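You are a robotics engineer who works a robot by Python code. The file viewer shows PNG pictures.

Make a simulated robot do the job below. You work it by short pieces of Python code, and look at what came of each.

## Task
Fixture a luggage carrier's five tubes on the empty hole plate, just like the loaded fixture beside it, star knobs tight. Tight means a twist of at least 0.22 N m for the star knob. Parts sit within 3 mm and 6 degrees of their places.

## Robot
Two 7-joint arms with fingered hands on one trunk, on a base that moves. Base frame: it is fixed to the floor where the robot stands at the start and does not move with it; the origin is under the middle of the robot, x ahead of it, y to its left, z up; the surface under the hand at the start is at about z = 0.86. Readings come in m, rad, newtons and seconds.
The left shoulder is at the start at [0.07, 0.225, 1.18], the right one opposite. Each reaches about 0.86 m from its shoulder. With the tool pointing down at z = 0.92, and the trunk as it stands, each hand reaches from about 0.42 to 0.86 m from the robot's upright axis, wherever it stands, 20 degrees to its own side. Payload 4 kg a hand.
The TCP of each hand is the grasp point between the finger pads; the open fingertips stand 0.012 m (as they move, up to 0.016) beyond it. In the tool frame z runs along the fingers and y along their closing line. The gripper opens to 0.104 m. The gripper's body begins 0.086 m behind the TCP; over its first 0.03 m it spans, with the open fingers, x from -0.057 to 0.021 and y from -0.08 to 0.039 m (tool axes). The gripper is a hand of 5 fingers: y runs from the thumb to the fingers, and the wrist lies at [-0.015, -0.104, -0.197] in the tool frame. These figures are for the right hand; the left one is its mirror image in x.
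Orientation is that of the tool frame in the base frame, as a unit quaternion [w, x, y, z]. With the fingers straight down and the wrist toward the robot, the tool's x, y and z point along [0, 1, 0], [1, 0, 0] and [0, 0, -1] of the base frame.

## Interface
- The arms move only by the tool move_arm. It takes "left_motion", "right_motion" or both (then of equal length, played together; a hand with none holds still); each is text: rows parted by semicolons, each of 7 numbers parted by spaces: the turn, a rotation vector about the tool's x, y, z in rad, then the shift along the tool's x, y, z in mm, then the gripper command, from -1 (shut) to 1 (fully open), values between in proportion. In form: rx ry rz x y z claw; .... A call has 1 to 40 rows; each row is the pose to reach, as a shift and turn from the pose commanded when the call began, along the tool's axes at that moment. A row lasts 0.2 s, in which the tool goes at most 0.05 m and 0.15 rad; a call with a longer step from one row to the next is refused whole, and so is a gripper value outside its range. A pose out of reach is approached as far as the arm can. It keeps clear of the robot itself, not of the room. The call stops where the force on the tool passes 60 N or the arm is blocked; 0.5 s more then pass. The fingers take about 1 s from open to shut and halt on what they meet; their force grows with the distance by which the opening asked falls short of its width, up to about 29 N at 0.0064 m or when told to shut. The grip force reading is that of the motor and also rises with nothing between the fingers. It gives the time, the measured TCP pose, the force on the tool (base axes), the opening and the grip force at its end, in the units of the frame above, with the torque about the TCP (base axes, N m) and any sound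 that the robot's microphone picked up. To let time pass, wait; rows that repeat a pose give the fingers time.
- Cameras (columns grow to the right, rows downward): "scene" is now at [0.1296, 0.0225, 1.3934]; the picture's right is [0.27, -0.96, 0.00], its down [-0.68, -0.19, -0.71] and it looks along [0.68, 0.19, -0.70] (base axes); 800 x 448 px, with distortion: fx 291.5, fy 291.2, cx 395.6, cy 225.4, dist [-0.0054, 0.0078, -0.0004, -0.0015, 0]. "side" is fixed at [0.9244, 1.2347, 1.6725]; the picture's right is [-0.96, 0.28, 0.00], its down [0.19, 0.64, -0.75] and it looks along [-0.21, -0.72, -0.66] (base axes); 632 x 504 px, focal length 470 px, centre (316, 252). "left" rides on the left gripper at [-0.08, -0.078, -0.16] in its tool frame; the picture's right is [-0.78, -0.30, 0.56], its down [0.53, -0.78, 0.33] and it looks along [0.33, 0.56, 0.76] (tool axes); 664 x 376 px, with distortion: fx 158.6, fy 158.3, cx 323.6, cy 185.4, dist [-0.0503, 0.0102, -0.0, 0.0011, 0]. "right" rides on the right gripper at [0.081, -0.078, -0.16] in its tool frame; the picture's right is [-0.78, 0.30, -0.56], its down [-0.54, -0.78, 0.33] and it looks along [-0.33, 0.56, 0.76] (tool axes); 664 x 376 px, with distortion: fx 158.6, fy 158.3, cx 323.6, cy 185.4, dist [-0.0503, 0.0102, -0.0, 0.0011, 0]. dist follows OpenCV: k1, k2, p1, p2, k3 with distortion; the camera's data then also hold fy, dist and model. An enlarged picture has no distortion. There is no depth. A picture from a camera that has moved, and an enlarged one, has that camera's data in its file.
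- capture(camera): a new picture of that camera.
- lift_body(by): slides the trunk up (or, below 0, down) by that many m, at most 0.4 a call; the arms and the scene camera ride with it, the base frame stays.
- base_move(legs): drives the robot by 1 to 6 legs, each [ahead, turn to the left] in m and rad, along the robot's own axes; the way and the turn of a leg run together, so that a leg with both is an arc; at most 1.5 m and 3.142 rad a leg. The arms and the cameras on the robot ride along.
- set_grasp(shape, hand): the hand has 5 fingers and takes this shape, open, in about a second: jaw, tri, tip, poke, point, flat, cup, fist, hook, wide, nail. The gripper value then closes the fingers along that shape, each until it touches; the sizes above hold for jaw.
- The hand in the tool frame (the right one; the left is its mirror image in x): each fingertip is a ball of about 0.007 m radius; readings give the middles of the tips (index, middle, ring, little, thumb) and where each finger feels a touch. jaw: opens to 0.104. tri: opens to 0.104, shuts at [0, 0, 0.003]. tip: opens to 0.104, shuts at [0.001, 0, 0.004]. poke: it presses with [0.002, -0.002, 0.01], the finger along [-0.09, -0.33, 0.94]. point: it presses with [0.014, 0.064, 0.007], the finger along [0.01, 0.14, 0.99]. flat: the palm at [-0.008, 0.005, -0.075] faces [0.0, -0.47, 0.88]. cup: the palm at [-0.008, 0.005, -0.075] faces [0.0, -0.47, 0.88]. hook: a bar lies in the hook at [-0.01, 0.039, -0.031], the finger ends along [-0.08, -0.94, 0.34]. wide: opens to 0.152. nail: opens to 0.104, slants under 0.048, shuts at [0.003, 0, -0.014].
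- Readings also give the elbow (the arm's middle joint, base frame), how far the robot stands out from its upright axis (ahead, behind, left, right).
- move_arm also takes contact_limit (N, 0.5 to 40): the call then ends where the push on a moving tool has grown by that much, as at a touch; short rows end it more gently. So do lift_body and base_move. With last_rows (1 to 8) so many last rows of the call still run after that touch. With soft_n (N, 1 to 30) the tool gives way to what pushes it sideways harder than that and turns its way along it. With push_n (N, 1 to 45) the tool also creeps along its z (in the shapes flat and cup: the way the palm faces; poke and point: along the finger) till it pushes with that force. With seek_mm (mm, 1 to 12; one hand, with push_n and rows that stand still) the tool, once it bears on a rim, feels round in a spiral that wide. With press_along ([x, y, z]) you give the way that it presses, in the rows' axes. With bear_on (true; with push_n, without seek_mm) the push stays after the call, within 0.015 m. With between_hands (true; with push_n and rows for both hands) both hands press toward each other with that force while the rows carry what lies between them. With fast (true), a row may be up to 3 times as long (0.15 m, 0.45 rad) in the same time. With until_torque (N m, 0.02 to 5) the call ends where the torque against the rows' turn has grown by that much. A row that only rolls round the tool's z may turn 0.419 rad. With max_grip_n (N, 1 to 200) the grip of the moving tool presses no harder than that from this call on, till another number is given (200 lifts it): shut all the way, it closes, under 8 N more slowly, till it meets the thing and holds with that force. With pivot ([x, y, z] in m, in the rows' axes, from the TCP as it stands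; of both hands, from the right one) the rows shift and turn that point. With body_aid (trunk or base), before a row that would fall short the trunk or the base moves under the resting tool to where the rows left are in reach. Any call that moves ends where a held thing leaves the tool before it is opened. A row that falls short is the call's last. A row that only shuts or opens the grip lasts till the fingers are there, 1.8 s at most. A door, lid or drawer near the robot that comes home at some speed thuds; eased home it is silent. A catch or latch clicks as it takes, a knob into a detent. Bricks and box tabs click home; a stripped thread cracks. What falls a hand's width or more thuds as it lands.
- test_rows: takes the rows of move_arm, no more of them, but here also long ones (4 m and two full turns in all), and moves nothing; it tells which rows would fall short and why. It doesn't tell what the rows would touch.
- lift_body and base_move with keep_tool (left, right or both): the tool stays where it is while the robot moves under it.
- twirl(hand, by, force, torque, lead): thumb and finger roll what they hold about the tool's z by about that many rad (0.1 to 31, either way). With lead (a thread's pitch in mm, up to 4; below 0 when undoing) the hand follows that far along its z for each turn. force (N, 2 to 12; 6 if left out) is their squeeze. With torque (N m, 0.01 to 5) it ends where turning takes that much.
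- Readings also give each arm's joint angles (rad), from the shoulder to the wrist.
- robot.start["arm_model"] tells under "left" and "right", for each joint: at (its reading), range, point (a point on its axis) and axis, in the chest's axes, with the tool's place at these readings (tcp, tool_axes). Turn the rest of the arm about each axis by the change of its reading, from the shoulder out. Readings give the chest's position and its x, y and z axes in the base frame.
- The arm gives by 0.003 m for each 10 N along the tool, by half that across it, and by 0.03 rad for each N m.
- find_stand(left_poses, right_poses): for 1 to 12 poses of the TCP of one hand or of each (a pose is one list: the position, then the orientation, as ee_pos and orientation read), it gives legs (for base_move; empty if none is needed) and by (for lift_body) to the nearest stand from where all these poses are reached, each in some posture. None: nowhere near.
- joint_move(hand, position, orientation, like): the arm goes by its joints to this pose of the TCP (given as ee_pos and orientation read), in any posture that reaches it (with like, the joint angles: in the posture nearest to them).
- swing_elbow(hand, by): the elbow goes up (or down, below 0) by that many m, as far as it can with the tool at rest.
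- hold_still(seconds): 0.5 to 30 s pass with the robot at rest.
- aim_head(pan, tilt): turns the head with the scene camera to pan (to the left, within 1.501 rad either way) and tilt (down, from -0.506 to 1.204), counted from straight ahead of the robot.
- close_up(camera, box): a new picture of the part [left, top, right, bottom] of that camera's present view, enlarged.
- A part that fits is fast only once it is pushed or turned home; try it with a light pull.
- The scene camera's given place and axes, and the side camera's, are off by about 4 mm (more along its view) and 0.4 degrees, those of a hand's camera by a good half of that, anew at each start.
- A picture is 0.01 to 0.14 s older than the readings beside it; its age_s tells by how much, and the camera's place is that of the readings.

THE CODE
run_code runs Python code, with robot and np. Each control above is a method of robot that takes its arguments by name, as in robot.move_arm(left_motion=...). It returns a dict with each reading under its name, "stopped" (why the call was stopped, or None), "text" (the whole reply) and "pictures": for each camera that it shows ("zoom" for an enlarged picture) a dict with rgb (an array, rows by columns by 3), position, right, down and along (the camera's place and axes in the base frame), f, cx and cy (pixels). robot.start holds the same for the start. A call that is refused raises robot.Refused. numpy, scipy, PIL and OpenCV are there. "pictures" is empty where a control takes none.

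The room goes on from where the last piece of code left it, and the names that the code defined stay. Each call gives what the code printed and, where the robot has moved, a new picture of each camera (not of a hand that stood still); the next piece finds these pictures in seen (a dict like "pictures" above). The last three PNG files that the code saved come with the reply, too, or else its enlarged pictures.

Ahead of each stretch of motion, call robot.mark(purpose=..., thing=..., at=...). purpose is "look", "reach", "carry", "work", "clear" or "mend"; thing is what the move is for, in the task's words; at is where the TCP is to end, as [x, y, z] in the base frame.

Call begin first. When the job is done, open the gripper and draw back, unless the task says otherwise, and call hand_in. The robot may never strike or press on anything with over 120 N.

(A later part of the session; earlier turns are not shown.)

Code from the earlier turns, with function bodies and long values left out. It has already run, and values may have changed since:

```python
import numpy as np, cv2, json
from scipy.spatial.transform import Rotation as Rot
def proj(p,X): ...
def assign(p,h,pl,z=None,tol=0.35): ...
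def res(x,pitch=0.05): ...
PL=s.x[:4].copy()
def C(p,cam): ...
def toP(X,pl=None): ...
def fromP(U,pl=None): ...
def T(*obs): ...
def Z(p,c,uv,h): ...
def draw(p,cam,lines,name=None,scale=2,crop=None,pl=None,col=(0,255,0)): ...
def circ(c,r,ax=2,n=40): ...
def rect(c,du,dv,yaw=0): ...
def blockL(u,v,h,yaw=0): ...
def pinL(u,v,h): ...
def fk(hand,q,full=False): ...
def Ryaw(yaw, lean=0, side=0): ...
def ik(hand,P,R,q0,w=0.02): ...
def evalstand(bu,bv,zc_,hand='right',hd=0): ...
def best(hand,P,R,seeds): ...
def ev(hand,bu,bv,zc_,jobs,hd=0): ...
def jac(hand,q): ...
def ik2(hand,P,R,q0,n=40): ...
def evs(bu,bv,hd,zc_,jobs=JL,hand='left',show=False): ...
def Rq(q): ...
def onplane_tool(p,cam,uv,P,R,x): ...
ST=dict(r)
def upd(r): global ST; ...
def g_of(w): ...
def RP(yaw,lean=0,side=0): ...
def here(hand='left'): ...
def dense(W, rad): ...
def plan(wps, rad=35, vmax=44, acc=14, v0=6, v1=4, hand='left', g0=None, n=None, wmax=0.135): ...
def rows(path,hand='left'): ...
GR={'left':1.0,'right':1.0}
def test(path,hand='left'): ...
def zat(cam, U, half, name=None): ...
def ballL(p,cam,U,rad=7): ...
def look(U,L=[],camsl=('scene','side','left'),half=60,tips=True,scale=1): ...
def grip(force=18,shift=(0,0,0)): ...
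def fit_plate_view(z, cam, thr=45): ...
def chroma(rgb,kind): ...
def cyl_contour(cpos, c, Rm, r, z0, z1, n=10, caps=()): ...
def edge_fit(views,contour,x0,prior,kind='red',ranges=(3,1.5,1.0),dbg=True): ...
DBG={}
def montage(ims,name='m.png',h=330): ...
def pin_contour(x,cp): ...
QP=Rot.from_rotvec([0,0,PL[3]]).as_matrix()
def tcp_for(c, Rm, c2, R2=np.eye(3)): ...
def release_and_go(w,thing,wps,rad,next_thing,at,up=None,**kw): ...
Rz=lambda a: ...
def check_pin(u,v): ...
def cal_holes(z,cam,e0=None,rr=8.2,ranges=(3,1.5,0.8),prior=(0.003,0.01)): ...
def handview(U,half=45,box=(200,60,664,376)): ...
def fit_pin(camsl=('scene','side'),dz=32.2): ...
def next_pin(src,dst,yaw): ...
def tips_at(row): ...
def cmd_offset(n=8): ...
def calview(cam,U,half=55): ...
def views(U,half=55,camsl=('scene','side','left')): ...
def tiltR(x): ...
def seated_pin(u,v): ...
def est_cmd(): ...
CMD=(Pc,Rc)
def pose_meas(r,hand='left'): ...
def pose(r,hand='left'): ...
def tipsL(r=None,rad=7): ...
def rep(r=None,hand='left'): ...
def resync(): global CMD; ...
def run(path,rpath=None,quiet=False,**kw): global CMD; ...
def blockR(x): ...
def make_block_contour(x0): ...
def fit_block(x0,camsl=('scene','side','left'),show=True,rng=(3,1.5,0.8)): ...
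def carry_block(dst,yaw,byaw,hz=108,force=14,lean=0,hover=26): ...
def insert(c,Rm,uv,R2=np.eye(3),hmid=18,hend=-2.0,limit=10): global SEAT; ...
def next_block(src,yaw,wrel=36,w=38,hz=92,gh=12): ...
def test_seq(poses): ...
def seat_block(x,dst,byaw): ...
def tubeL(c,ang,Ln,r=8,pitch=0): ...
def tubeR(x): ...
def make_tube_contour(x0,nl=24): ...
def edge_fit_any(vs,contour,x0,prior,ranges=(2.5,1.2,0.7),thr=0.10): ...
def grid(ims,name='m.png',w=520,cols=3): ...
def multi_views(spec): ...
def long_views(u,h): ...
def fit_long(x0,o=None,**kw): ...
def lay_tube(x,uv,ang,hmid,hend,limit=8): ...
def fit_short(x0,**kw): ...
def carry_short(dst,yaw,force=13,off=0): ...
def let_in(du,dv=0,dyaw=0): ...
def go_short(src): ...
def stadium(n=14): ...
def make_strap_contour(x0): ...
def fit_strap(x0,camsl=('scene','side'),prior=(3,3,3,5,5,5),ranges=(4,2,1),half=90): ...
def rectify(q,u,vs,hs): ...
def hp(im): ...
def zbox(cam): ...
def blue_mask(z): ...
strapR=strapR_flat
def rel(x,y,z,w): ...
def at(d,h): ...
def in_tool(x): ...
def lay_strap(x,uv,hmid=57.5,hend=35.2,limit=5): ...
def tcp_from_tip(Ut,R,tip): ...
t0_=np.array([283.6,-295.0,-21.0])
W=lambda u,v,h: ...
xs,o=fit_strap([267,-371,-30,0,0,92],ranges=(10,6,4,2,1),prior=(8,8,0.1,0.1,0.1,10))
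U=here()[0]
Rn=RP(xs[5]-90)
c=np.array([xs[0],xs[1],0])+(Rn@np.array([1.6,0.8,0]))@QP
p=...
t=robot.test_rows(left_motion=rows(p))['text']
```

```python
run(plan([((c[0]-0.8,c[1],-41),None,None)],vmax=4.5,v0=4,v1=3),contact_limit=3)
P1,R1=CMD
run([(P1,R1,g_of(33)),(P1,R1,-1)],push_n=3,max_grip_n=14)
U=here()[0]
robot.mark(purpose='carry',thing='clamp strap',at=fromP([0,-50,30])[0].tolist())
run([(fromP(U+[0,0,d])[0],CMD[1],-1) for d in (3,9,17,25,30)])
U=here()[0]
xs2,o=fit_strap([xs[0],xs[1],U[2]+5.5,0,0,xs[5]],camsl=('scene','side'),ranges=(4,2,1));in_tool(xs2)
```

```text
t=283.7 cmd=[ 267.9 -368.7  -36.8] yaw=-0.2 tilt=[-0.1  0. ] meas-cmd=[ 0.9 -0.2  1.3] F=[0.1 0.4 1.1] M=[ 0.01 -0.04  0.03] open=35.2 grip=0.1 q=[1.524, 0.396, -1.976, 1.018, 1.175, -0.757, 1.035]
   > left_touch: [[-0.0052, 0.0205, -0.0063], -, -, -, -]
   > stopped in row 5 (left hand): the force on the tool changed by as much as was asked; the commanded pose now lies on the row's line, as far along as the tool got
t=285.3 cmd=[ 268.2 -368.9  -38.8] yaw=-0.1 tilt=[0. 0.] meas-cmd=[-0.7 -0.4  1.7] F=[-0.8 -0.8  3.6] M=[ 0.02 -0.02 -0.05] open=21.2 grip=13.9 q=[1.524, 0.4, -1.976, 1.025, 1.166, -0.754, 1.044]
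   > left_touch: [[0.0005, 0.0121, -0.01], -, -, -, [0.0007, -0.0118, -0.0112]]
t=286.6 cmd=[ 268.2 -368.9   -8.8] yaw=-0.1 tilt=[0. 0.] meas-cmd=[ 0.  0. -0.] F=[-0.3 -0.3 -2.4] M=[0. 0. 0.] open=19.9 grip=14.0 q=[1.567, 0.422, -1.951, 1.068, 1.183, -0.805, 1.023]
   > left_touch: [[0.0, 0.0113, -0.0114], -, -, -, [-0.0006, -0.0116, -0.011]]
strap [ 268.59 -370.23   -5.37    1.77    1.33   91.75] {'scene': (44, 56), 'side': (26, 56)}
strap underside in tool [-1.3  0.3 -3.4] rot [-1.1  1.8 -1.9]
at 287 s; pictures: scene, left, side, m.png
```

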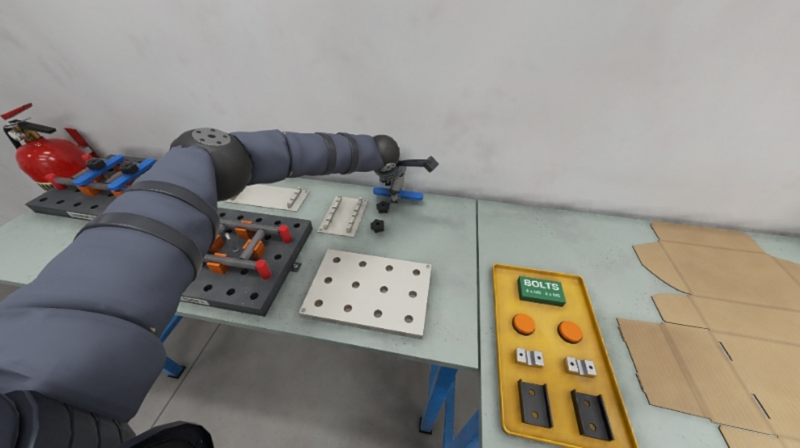

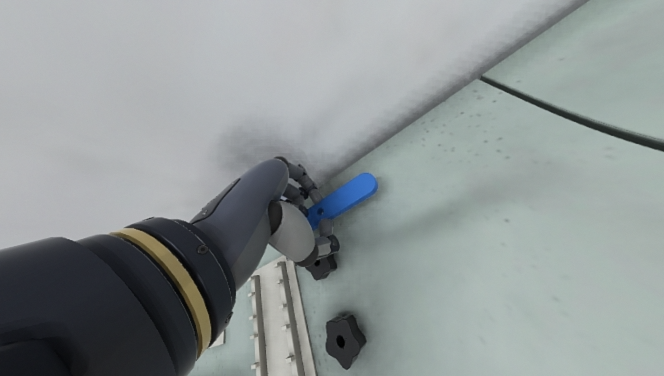

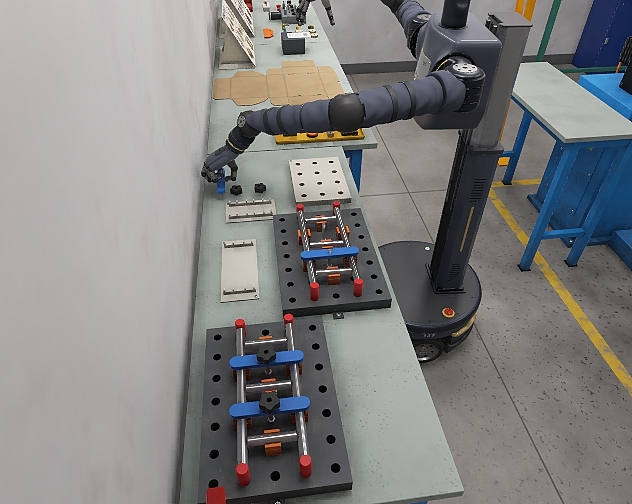

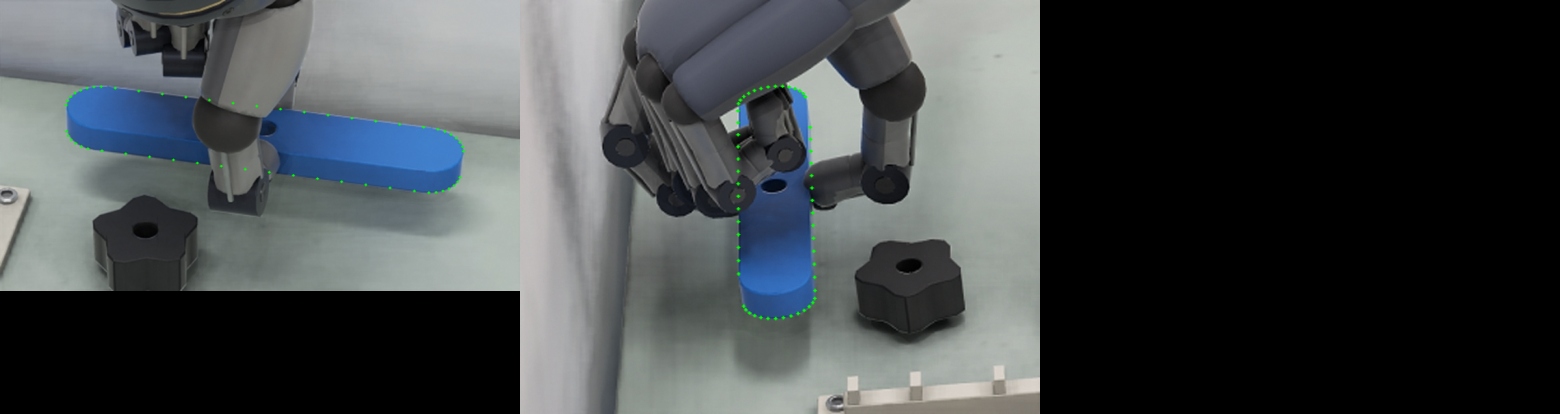

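```python
x2=xs2.copy();x2[3]*=0.5;x2[4]=0
U1,R1=tcp_for(x2[:3],strapR(x2),[0,-50,61.5]);print(U1)
p=plan([((225,-335,22),None,None),((120,-215,68),RP(-50),None),((U1[0],U1[1],70),R1,None),(U1,None,None)],rad=[25,60,10],acc=6,vmax=28,v0=4,wmax=0.11)
t=robot.test_rows(left_motion=rows(p))['text'];assert t.startswith('every'),t
r=run(p)
xs,o=fit_strap([0,-50,61,0,0,0],camsl=('scene','side','left'),ranges=(4,2,1),half=85);in_tool(xs)
zs_=calview('left',np.array([0,-50,66.]),35)
draw(zs_,None,[circ(xs[:3]+10*strapR(xs)[:,2],4.5),circ(xs[:3],4.5),circ([0,-50,54],4)],'z1.png',scale=1);
```

```text
[  1.2457 -49.6564  58.034 ]
t=292.1 cmd=[  1.2 -49.7  58. ] yaw=-91.9 tilt=[-0.  -0.9] meas-cmd=[-0.5  1.8 -0.5] F=[ 0.8  0.2 -3.2] M=[ 0.01 -0.02 -0.02] open=19.5 grip=14.3 q=[1.58, 1.401, -1.717, 1.351, 2.25, -1.471, -1.635]
   > left_touch: [[-0.0004, 0.0121, -0.0103], -, -, -, [0.0001, -0.0111, -0.0125]]
strap [ -0.06 -48.63  61.99   0.51  -2.47  -2.85] {'scene': (20, 56), 'side': (50, 56), 'left': (27, 56)}
strap underside in tool [-0.9  0.8 -4.5] rot [-0.5  3.5  1. ]
at 292 s; pictures: scene, left, side, m.png, z1.png
```

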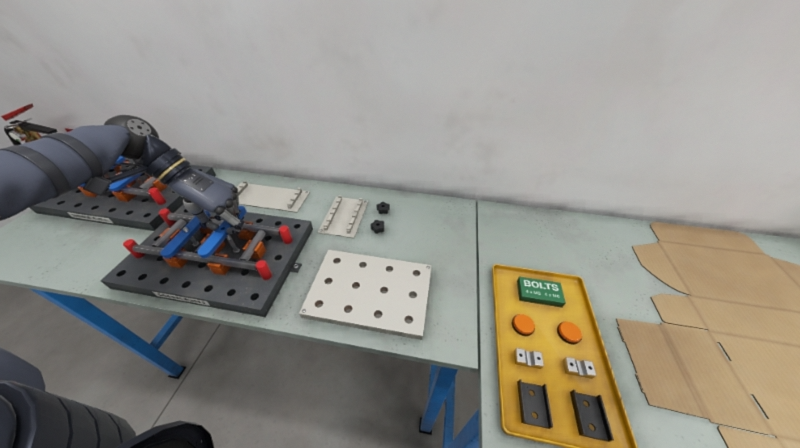

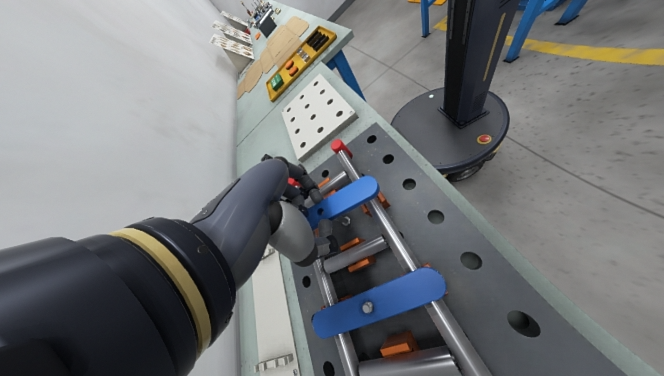

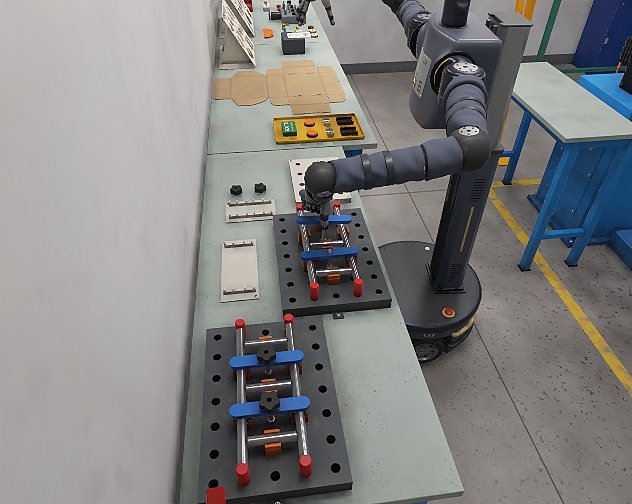

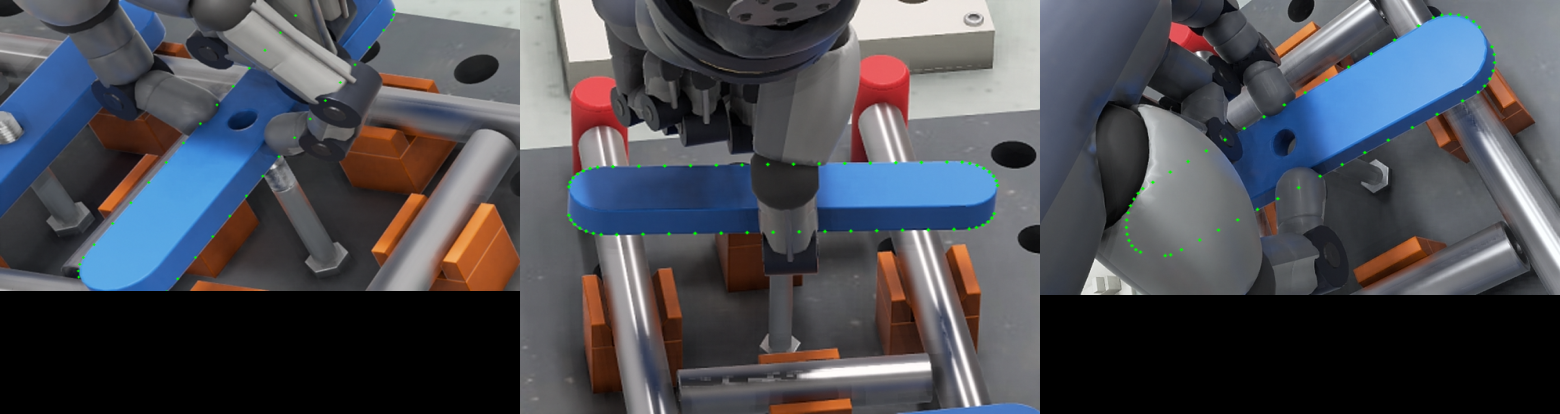

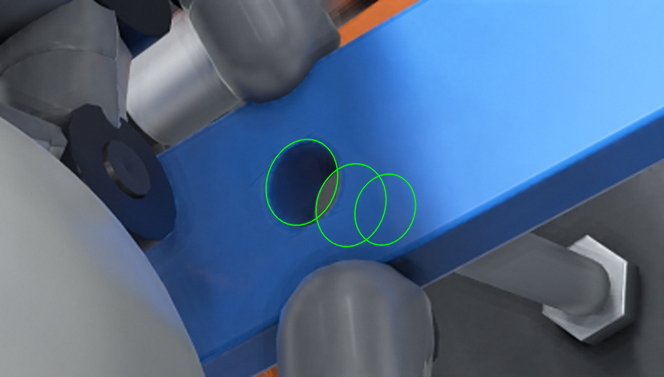

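```python
lay_strap(xs,(0,-50.1))
xs,o=fit_strap([0,-50,here()[0][2]+4.5,0,0,0],camsl=('scene','side','left'),ranges=(4,2,1),half=85)
```

```text
t=293.8 cmd=[  1.2 -51.1  31.2] yaw=-89.0 tilt=[-0.6 -3.3] meas-cmd=[-0.1  1.9 -0.9] F=[-0.4  0.3 -2.6] M=[ 0.05 -0.   -0.06] open=19.5 grip=13.9 q=[1.517, 1.379, -1.731, 1.318, 2.278, -1.421, -1.632]
   > left_touch: [[0.0003, 0.0119, -0.0101], -, -, -, [-0.0004, -0.0119, -0.0113]]
strap [  0.43 -49.78  36.04   0.3    0.03   0.42] {'scene': (20, 56), 'side': (45, 56), 'left': (25, 56)}
at 294 s; pictures: scene, left, side, m.png
```

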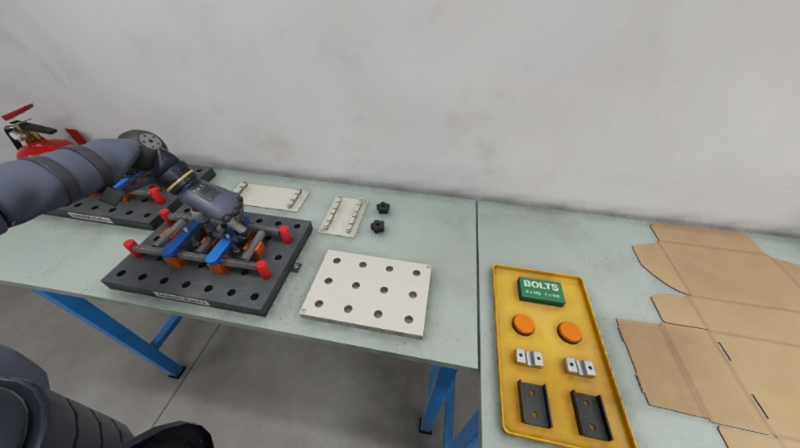

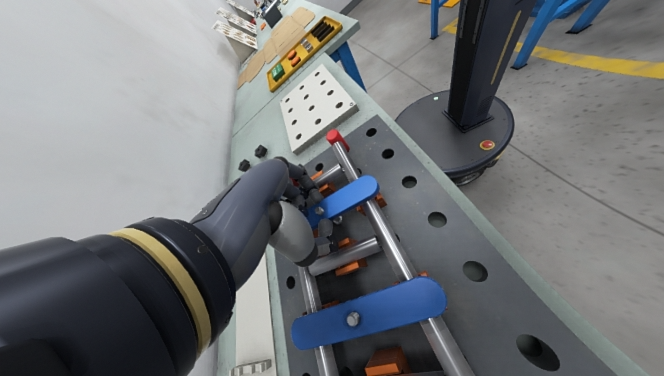

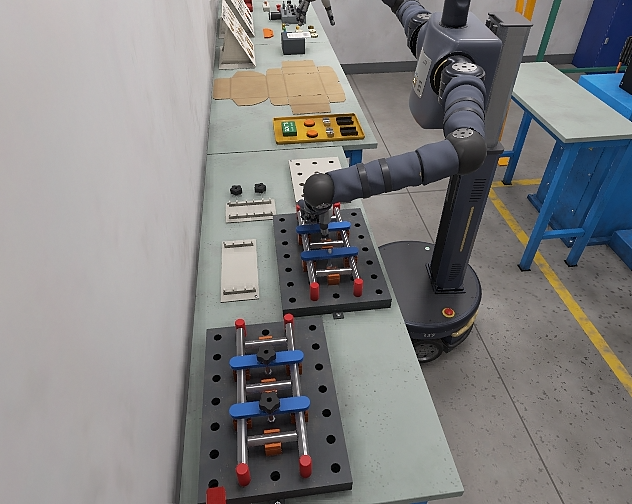

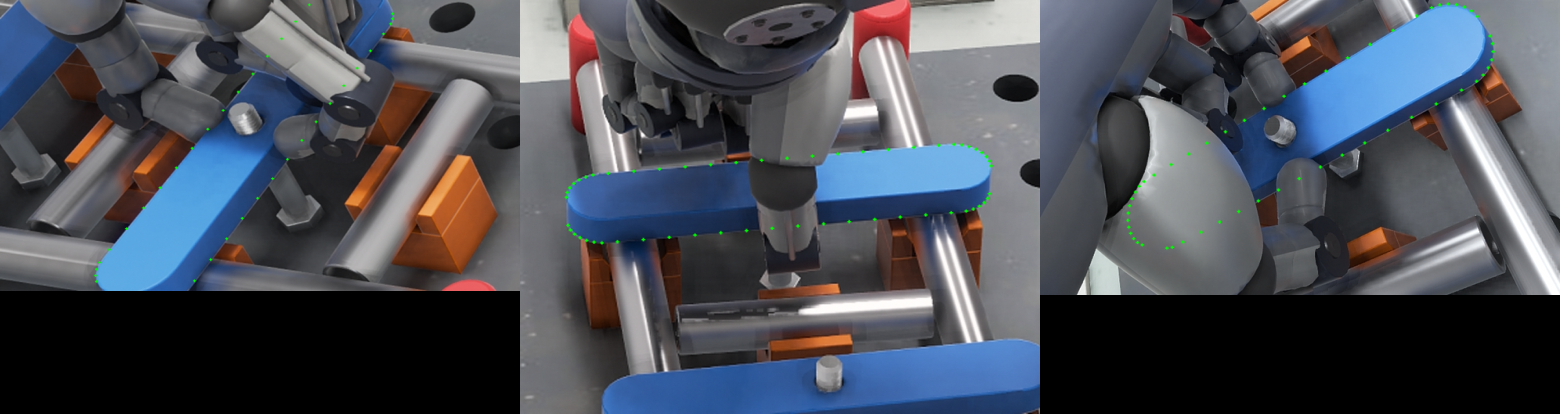

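```python
def topview(q,c,h,half=26,res=0.1):
    g=np.arange(-half,half,res);V,U_=np.meshgrid(-g,-g)
    uv=proj(q,fromP(np.c_[c[0]+U_.ravel(),c[1]+V.ravel(),np.full(V.size,h)]))
    im=cv2.remap(q['rgb'],uv[:,0].reshape(V.shape).astype(np.float32),uv[:,1].reshape(V.shape).astype(np.float32),cv2.INTER_CUBIC)
    im=(255*(im/255.)**0.55).astype(np.uint8);m=int(half/res)
    for rr in (4,14.5,19):cv2.circle(im,(m,m),int(rr/res),(0,255,0),1)
    for a in range(0,360,30):
        cv2.line(im,(int(m-np.sin(np.radians(a))*22/res),int(m-np.cos(np.radians(a))*22/res)),(int(m-np.sin(np.radians(a))*25/res),int(m-np.cos(np.radians(a))*25/res)),(255,0,0),1)
    return im
K=[(152.9,-339.5),(224.2,-338.0)];ims=[]
for k in K:
    for cam in ('scene','side'):
        ims.append(topview(calview(cam,np.array([*k,-15.]),55 if cam=='scene' else 45),k,-10.2))
grid(ims,w=390,cols=4)
```

```text
at 294 s; pictures: m.png
```

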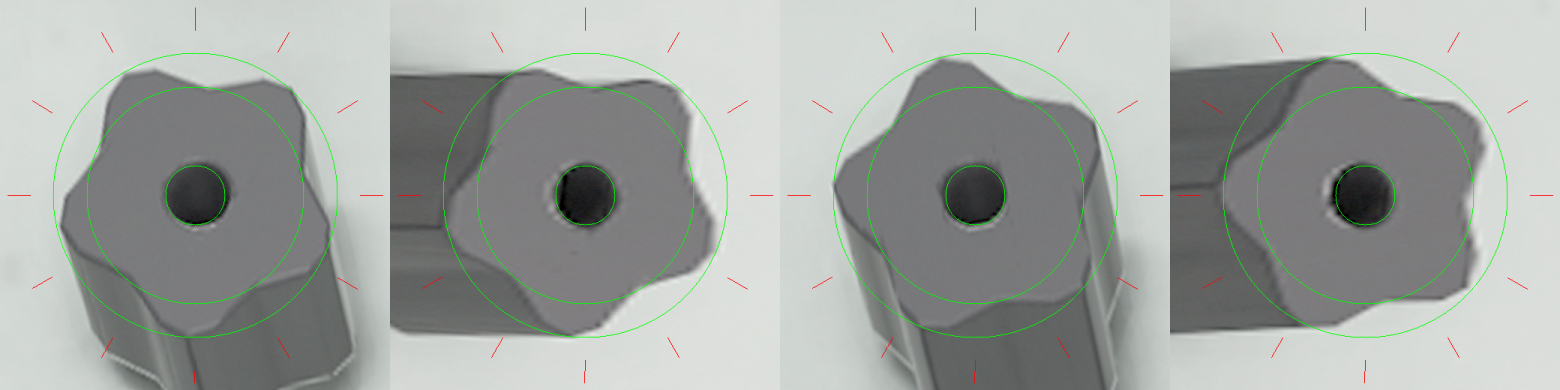

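```python
U=here()[0]
robot.mark(purpose='clear',thing='clamp strap',at=fromP(U)[0].tolist())
run([(fromP(U+[0,0,0.5])[0],CMD[1],g_of(31))],quiet=True)
k=K[0];ky=31
robot.mark(purpose='reach',thing='star knob',at=fromP([*k,-14])[0].tolist())
p=plan([((U[0],U[1],U[2]+22),None,None),((U[0],U[1],85),None,None),((k[0]-15,k[1]+25,60),RP(ky),60)],rad=[1,28],acc=9)
t=robot.test_rows(left_motion=rows(p))['text'];assert t.startswith('every'),t
run(p)
r=upd(robot.set_grasp(shape='tri',hand='left'));GR['left']=1.0;resync()
run(plan([((*k,30),RP(ky),38),((*k,-14),None,None)],rad=18,acc=7,vmax=18))
o=look((*k,-15),[circ([*k,-10.2],4),circ([*k,-10.2],19)],half=55)
```

```text
t=299.8 cmd=[ 137.9 -314.5   60. ] yaw=31.0 tilt=[0. 0.] meas-cmd=[-1.2 -0.7 -1.3] F=[-0.9  0.4  0.2] M=[ 0.02 -0.01  0.01] open=60.9 grip=0.2 q=[1.665, 0.717, -1.812, 1.752, 0.962, -1.468, 1.752]
t=303.0 cmd=[ 152.9 -339.5  -14. ] yaw=31.0 tilt=[0. 0.] meas-cmd=[ 0.3 -0.5 -0.8] F=[ 0.6 -0.  -0.7] M=[-0.03  0.04  0.01] open=37.5 grip=0.1 q=[1.531, 0.59, -1.873, 1.595, 0.869, -1.363, 1.836]
at 303 s; pictures: scene, left, side, z1.png, z2.png, z3.png
```

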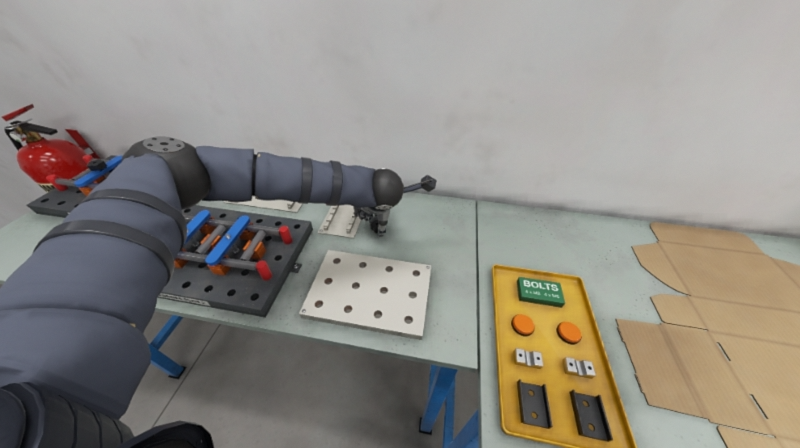

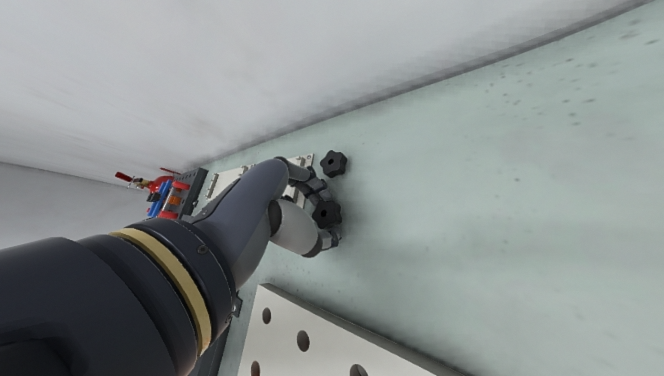

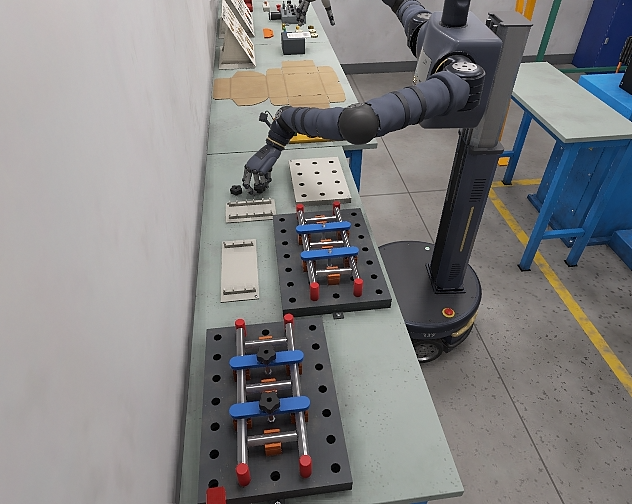

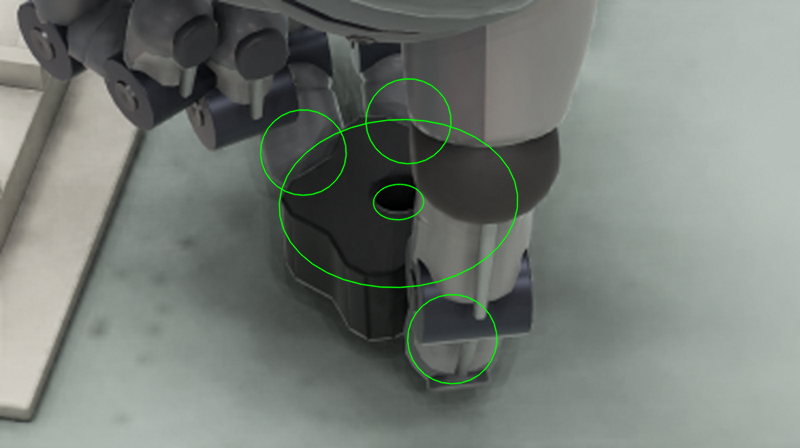

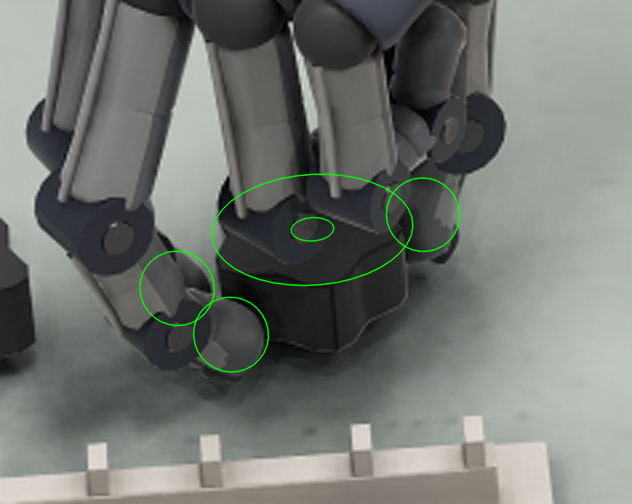

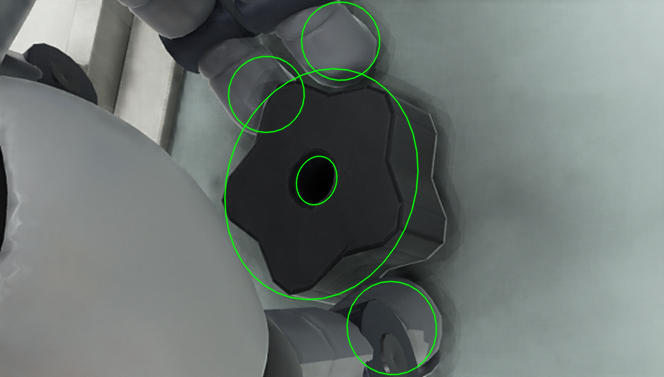

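```python
def star():
    V=[]
    for k_ in range(5):
        for a,r_ in ((-36,14.5),(-7,18.2),(0,18.9),(7,18.2)): V.append(r_*np.array([np.cos(np.radians(a+72*k_)),np.sin(np.radians(a+72*k_))]))
    V=np.array(V);P_=[];N_=[]
    for i in range(20):
        a,b=V[i],V[(i+1)%20];d=b-a;n=np.array([d[1],-d[0]])/np.linalg.norm(d)
        for t in ((0.2,0.4,0.6,0.8) if np.linalg.norm(d)>4 else (0.5,)):P_.append(a+d*t);N_.append(n)
    return np.array(P_),np.array(N_)
def make_knob_contour(x0,SH=14.0):
    # x: centre of the top face, tilts, lobe heading
    P2,N2=star();cache={}
    def contour(x,cp):
        key=tuple(np.round(cp,1))
        if key not in cache:
            c=(cp-x0[:3])@strapR(x0);front=((c[:2]-P2)*N2).sum(1)>0
            t=np.linspace(0,2*np.pi,16,endpoint=False);hN=np.c_[np.cos(t),np.sin(t)];far=hN@c[:2]<0
            PP=np.r_[P2,4.2*hN[far]];NN2=np.r_[N2,hN[far]];zz=np.r_[np.where(front,-SH,0),np.zeros(far.sum())]
            P_=np.c_[PP,zz];N_=np.c_[NN2,0*zz];T_=np.c_[-NN2[:,1],NN2[:,0],0*zz]
            NN=np.cross(T_,c-P_);NN/=np.linalg.norm(NN,axis=1,keepdims=True);NN*=np.sign((NN*N_).sum(1))[:,None];cache[key]=(P_,NN)
        P_,N_=cache[key];R=strapR(x);return P_@R.T+x[:3],N_@R.T
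    return contour
def fit_knob(x0,camsl=('scene','side','left'),prior=(2,2,2,3,3,6),ranges=(2.5,1.3,0.7),SH=14.0,half=45):
    x0=np.array(x0,float);o=views(x0[:3]-[0,0,7],half,camsl)
    x,info=edge_fit_any(o,make_knob_contour(x0,SH),x0,np.array(prior,float),ranges=ranges,thr=0.15)
    for c in o: DBG[c]=(255*(DBG[c]/255.)**0.65).astype(np.uint8)
    print('knob',x.round(2),info,'mouth',(x[:3]-20*strapR(x)[:,2]).round(1));grid([DBG[c] for c in o]);return x,o
grip(15)
U=here()[0]
robot.mark(purpose='carry',thing='star knob',at=fromP([0,50,68])[0].tolist())
p=plan([((U[0],U[1],U[2]+20),None,None),((U[0],U[1],90),None,None),((0,50,90),RP(72),None),((0,50,77),None,None)],rad=[1,50,10],acc=9,vmax=38)
t=robot.test_rows(left_motion=rows(p))['text'];assert t.startswith('every'),t
r=run(p);print([l for l in r['text'].split('\n') if 'allow' in l])
for SH in (13,15,14): xk,o=fit_knob([0,50,81,0,0,72],SH=SH)
```

```text
t=304.4 cmd=[ 152.9 -339.5  -14. ] yaw=31.0 tilt=[0. 0.] meas-cmd=[ 0.4 -0.4 -0.4] F=[ 0.4 -0.4 -0.1] M=[-0.03  0.01  0.  ] open=28.1 grip=15.2 q=[1.532, 0.59, -1.873, 1.595, 0.869, -1.363, 1.836]
   > left_touch: [[-0.0081, 0.015, 0.004], [0.0061, 0.0169, 0.0029], -, -, [0.0004, -0.017, 0.0026]]
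t=308.6 cmd=[ 0. 50. 77.] yaw=72.0 tilt=[0. 0.] meas-cmd=[-0.3  1.3 -1.9] F=[0.7 0.3 0.4] M=[0. 0. 0.] open=27.4 grip=14.6 q=[1.707, 1.564, -1.777, 1.885, 0.904, -1.581, 1.691]
   > left_touch: [[-0.0079, 0.0166, 0.0041], [0.0054, 0.0169, 0.0039], -, -, [-0.0002, -0.0158, 0.0033]]
["left joints allow a turn about the tool's z of: [4.014, -1.745]"]
knob [-0.14 51.64 80.05 -2.19 -3.15 70.1 ] {'scene': (19, 35), 'side': (11, 23), 'left': (32, 42)} mouth [ 1.  50.9 60.1]
knob [ 0.62 50.47 81.17 -1.22  0.   71.27] {'scene': (27, 36), 'side': (8, 24), 'left': (34, 53)} mouth [ 0.6 50.  61.2]
knob [ 0.3  51.04 80.33 -0.02 -1.28 71.46] {'scene': (28, 37), 'side': (10, 22), 'left': (32, 49)} mouth [ 0.7 51.  60.3]
at 309 s; pictures: scene, left, side, m.png
```

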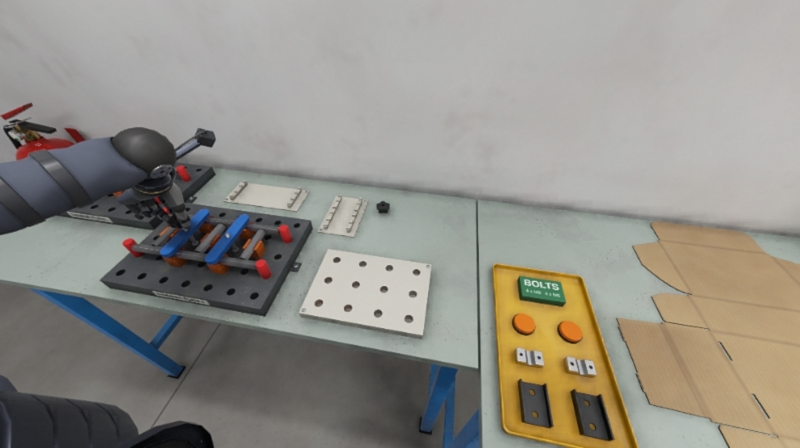

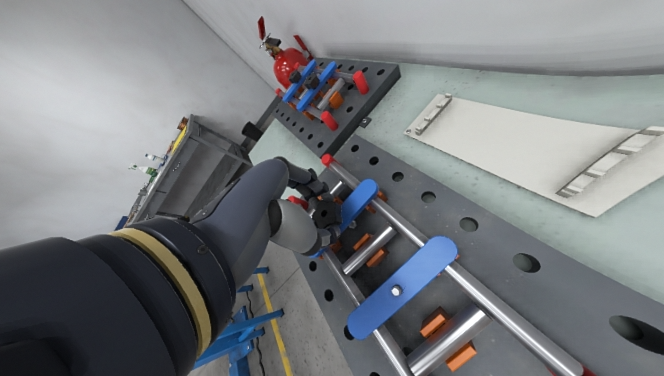

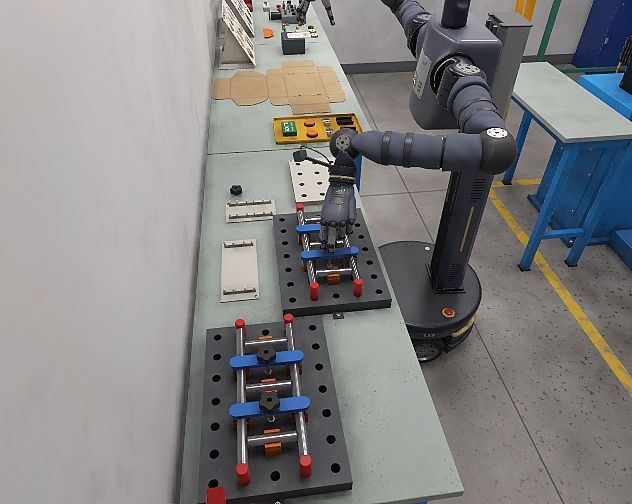

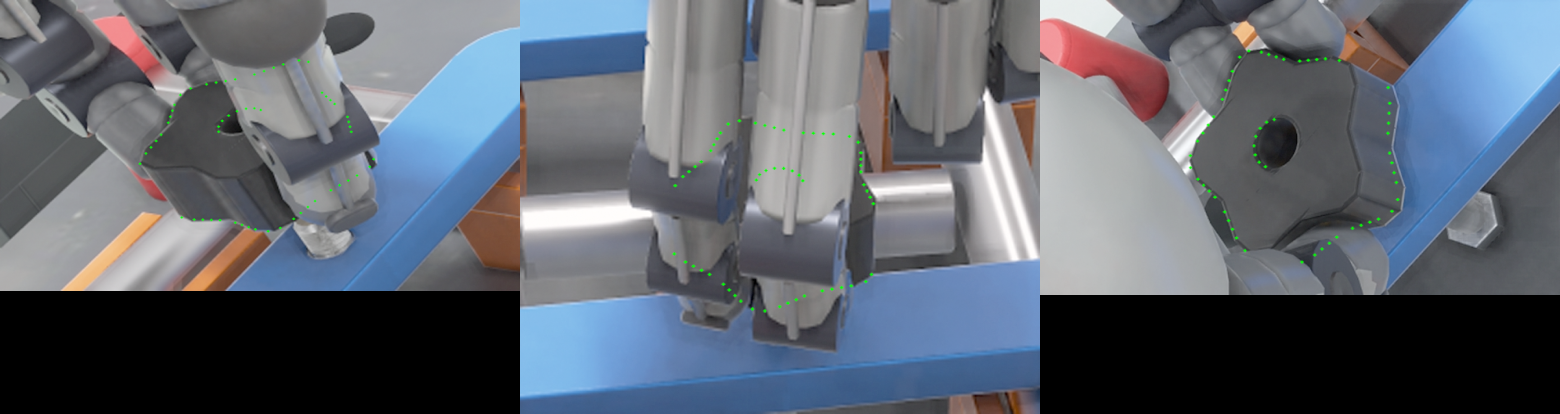

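```python
xk,o=fit_knob([0.5,50.3,81,0,0,71.3],SH=16,prior=(2,2,2,1.5,1.5,6))
U=here()[0]
d=np.array([-0.55,-0.3,0])
run(plan([(U+d+[0,0,-3],None,None),(U+d+[0,0,-15.5],None,None)],rad=1,vmax=2.5,v0=2.5,v1=2),contact_limit=4)
xk,o=fit_knob([0,50,here()[0][2]+4,0,0,71.3],SH=15.5,prior=(2,2,2,1.5,1.5,6))
```

```text
knob [ 1.03 50.12 81.79 -1.9   1.81 72.21] {'scene': (22, 35), 'side': (16, 24), 'left': (39, 52)} mouth [ 0.4 49.5 61.8]
t=310.7 cmd=[-1.  49.3 65.2] yaw=72.1 tilt=[0. 0.] meas-cmd=[0.6 0.5 0.6] F=[ 0.3 -0.5  1.5] M=[ 0.02 -0.03  0.  ] open=26.8 grip=15.0 q=[1.681, 1.562, -1.785, 1.881, 0.892, -1.557, 1.712]
   > left_touch: [[-0.0074, 0.0166, 0.0032], [0.0069, 0.0162, 0.0032], -, -, [-0.0003, -0.0164, 0.0024]]
   > stopped in row 7 (left hand): the force on the tool changed by as much as was asked; the commanded pose now lies on the row's line, as far along as the tool got
knob [ 0.43 49.54 70.52  0.23  1.47 70.77] {'scene': (22, 34), 'side': (10, 20), 'left': (36, 52)} mouth [-0.1 49.6 50.5]
at 311 s; pictures: scene, left, side, m.png
```

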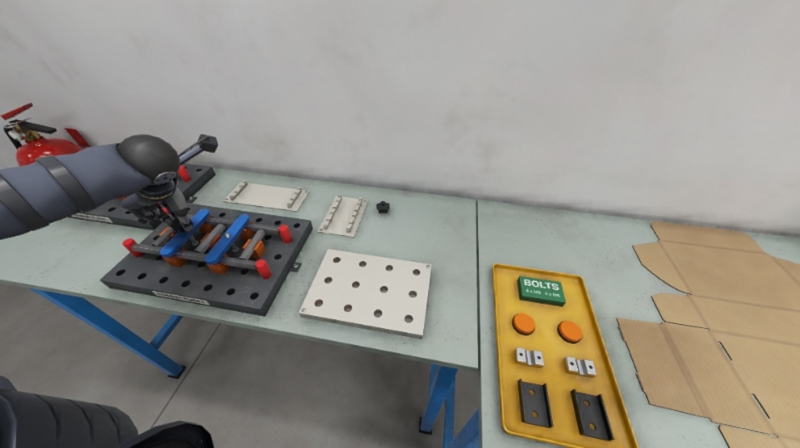

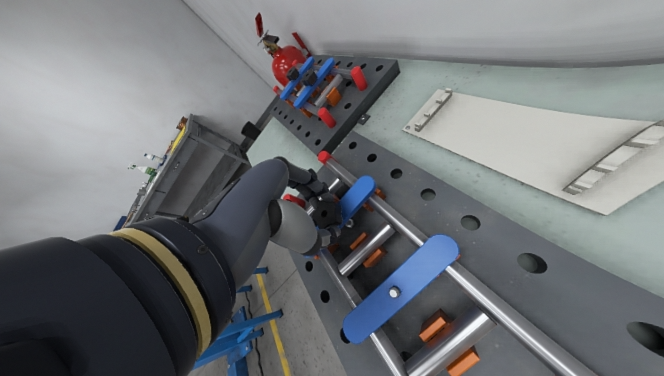

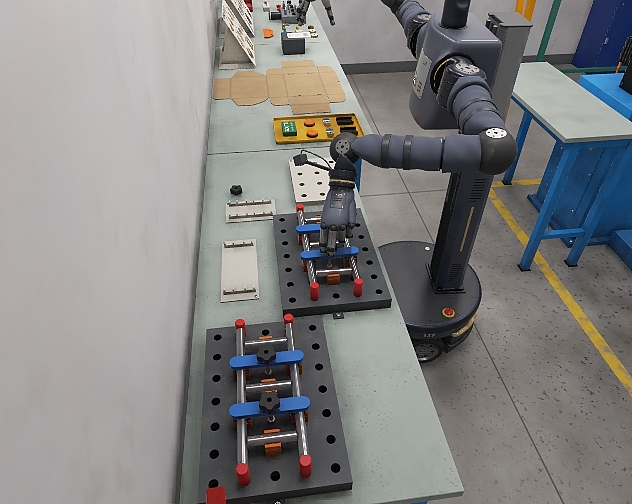

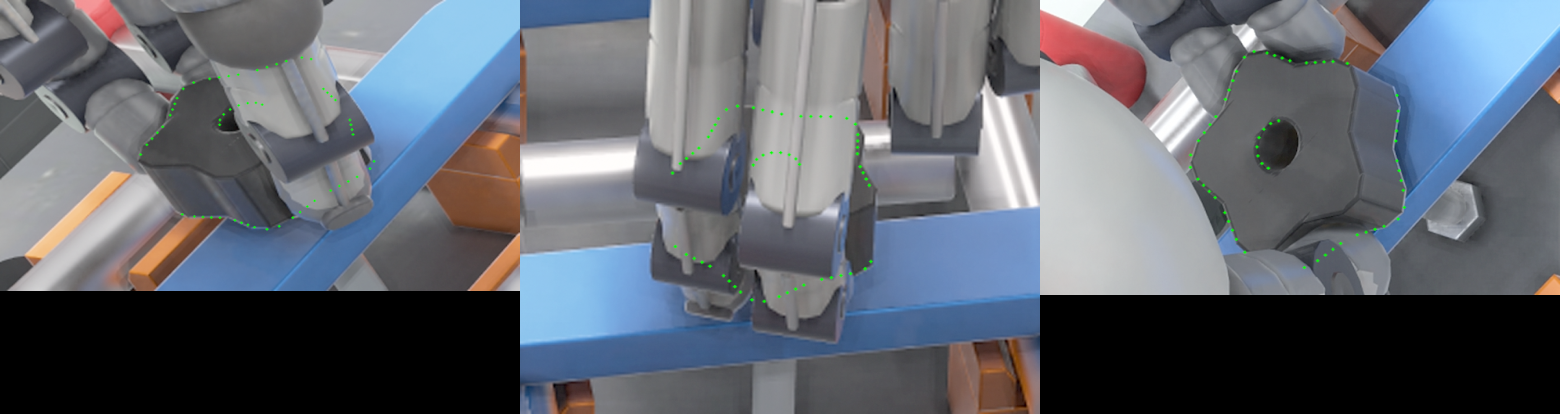

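```python
def roll_path(deg,w,step=0.36,first=0.15,dz=0):
    P,R=CMD;a=np.radians(abs(deg));n=int(np.ceil((a-2*first)/step))
    A=np.r_[first,first+np.linspace(0,a-2*first,n+1)[1:],a]*np.sign(deg)
    return [(P+np.array([0,0,-dz/1000])*abs(t)/a,R@Rot.from_rotvec([0,0,t]).as_matrix(),g_of(w)) for t in A]
def rows(path,hand='left'):
    P0,R0=pose(ST,hand);o=[];prev=np.zeros(3)
    for P,R,g in path:
        rv=Rot.from_matrix(R0.T@R).as_rotvec();a=np.linalg.norm(rv)
        if a>2.0:
            alt=rv*(1-2*np.pi/a)
            if np.linalg.norm(alt-prev)<np.linalg.norm(rv-prev): rv=alt
        prev=rv;d=R0.T@(P-P0)*1000
        o.append(' '.join(f'{x:.4f}' for x in rv)+' '+' '.join(f'{x:.2f}' for x in d)+f' {g:.3f}')
    return '; '.join(o)
for d in (144,216): print(d,robot.test_rows(left_motion=rows(roll_path(d,0)))['text'].split('\nleft fing')[0])
print(rows(roll_path(216,0)))
J4=[('k',0,v,66,y) for v in (50,-50) for y in (125,108,90,72,0,-72,-90,-108,-125,-144)]
b=toP([[0.097,-0.0102,0]])[0];evs(b[0],b[1],np.degrees(-0.249-PL[3]),1.18,J4,show=True);
```

```text
144 every row is in reach
216 every row is in reach
0.0000 0.0000 0.1500 0.00 0.00 0.00 -1.000; 0.0000 0.0000 0.4970 0.00 0.00 0.00 -1.000; 0.0000 0.0000 0.8440 0.00 0.00 0.00 -1.000; 0.0000 0.0000 1.1910 0.00 0.00 0.00 -1.000; 0.0000 0.0000 1.5380 0.00 0.00 0.00 -1.000; 0.0000 0.0000 1.8850 0.00 0.00 0.00 -1.000; 0.0000 0.0000 2.2319 0.00 0.00 0.00 -1.000; 0.0000 0.0000 2.5789 0.00 0.00 0.00 -1.000; 0.0000 0.0000 2.9259 0.00 0.00 0.00 -1.000; 0.0000 0.0000 3.2729 0.00 0.00 0.00 -1.000; 0.0000 0.0000 3.6199 0.00 0.00 0.00 -1.000; 0.0000 0.0000 3.7699 0.00 0.00 0.00 -1.000
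k             0   50 125 err   0.0 0.000 margin 0.02 [ 1.62  1.29 -1.72  1.52  1.19 -1.99  2.44]
k             0   50 108 err   0.0 0.000 margin 0.09 [ 1.46  1.37 -1.53  1.66  1.03 -1.92  2.2 ]
k             0   50  90 err   0.0 0.000 margin 0.22 [ 1.26  1.46 -1.32  1.79  0.93 -1.78  1.94]
k             0   50  72 err   0.0 0.000 margin 0.44 [ 1.1   1.56 -1.18  1.88  0.9  -1.57  1.7 ]
k             0   50   0 err   0.0 0.000 margin 0.75 [ 1.08  1.81 -1.27  1.76  1.59 -0.73  0.09]
k             0   50 -72 err   0.0 0.000 margin 0.50 [ 1.07  1.47 -1.09  1.13  2.18 -1.51 -1.55]
k             0   50 -90 err   0.0 0.000 margin 0.26 [ 1.19  1.35 -1.14  0.97  2.09 -1.75 -1.81]
k             0   50-108 err   0.0 0.000 margin 0.09 [ 1.37  1.25 -1.35  0.84  2.05 -1.92 -2.11]
k             0   50-125 err   2.1 0.010 margin 0.00 [ 1.5   1.17 -1.55  0.77  2.01 -2.01 -2.4 ]
k             0   50-144 err  11.9 0.054 margin 0.00 [ 1.62  1.11 -1.78  0.78  1.97 -2.01 -2.71]
k             0  -50 125 err   0.0 0.000 margin 0.01 [ 1.8   1.15 -1.96  1.68  1.42 -1.99  2.76]
k             0  -50 108 err   0.0 0.000 margin 0.03 [ 1.71  1.22 -1.83  1.82  1.22 -1.98  2.52]
k             0  -50  90 err   0.0 0.000 margin 0.09 [ 1.54  1.31 -1.63  1.95  1.04 -1.92  2.23]
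k             0  -50  72 err   0.0 0.000 margin 0.22 [ 1.33  1.41 -1.39  2.05  0.91 -1.79  1.94]
k             0  -50   0 err   0.0 0.000 margin 0.47 [ 1.06  1.76 -1.21  2.04  1.26 -0.82  0.55]
k             0  -50 -72 err   0.0 0.000 margin 0.69 [ 1.08  1.53 -1.14  1.52  2.17 -1.29 -1.28]
k             0  -50 -90 err   0.0 0.000 margin 0.47 [ 1.09  1.41 -1.09  1.39  2.14 -1.53 -1.53]
k             0  -50-108 err   0.0 0.000 margin 0.27 [ 1.23  1.32 -1.21  1.28  2.11 -1.74 -1.78]
k             0  -50-125 err   0.0 0.000 margin 0.14 [ 1.4   1.24 -1.41  1.21  2.09 -1.87 -2.03]
k             0  -50-144 err   0.0 0.000 margin 0.04 [ 1.54  1.17 -1.62  1.19  2.05 -1.97 -2.32]
at 311 s; pictures: scene, side
```

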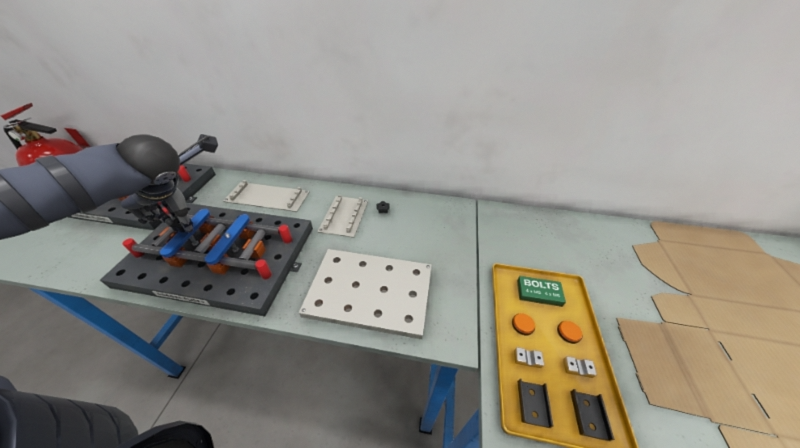

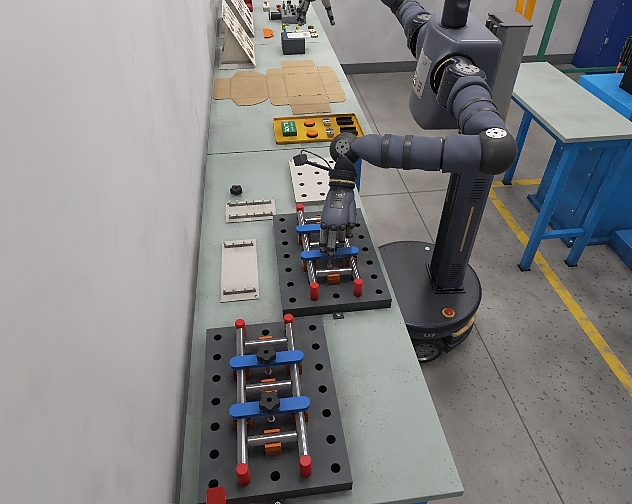

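```python
robot.mark(purpose='work',thing='star knob',at=fromP([0,50,62])[0].tolist())
r=run(roll_path(144,0,step=0.22,first=0.1),push_n=3,until_torque=0.25)
xk,o=fit_knob([0,50,70,0,0,here()[1]-1],SH=15.5,prior=(2,2,2,1.5,1.5,6))
```

```text
t=313.7 cmd=[-0.8 49.9 64.2] yaw=-71.9 tilt=[0.1 0. ] meas-cmd=[0.8 0.1 1.7] F=[1.9 1.9 2.7] M=[ 0.   -0.02  0.03] open=26.9 grip=14.7 q=[1.607, 1.484, -1.726, 1.129, 2.279, -1.454, -1.593]
   > left_touch: [[-0.0079, 0.0161, 0.0039], [0.006, 0.0153, 0.0022], -, -, [0.0, -0.0168, 0.0028]]
knob [ -0.2   49.92  70.19   0.04   1.12 -73.8 ] {'scene': (32, 47), 'side': (30, 41), 'left': (39, 52)} mouth [-0.6 49.9 50.2]
at 314 s; pictures: scene, left, side, m.png
```

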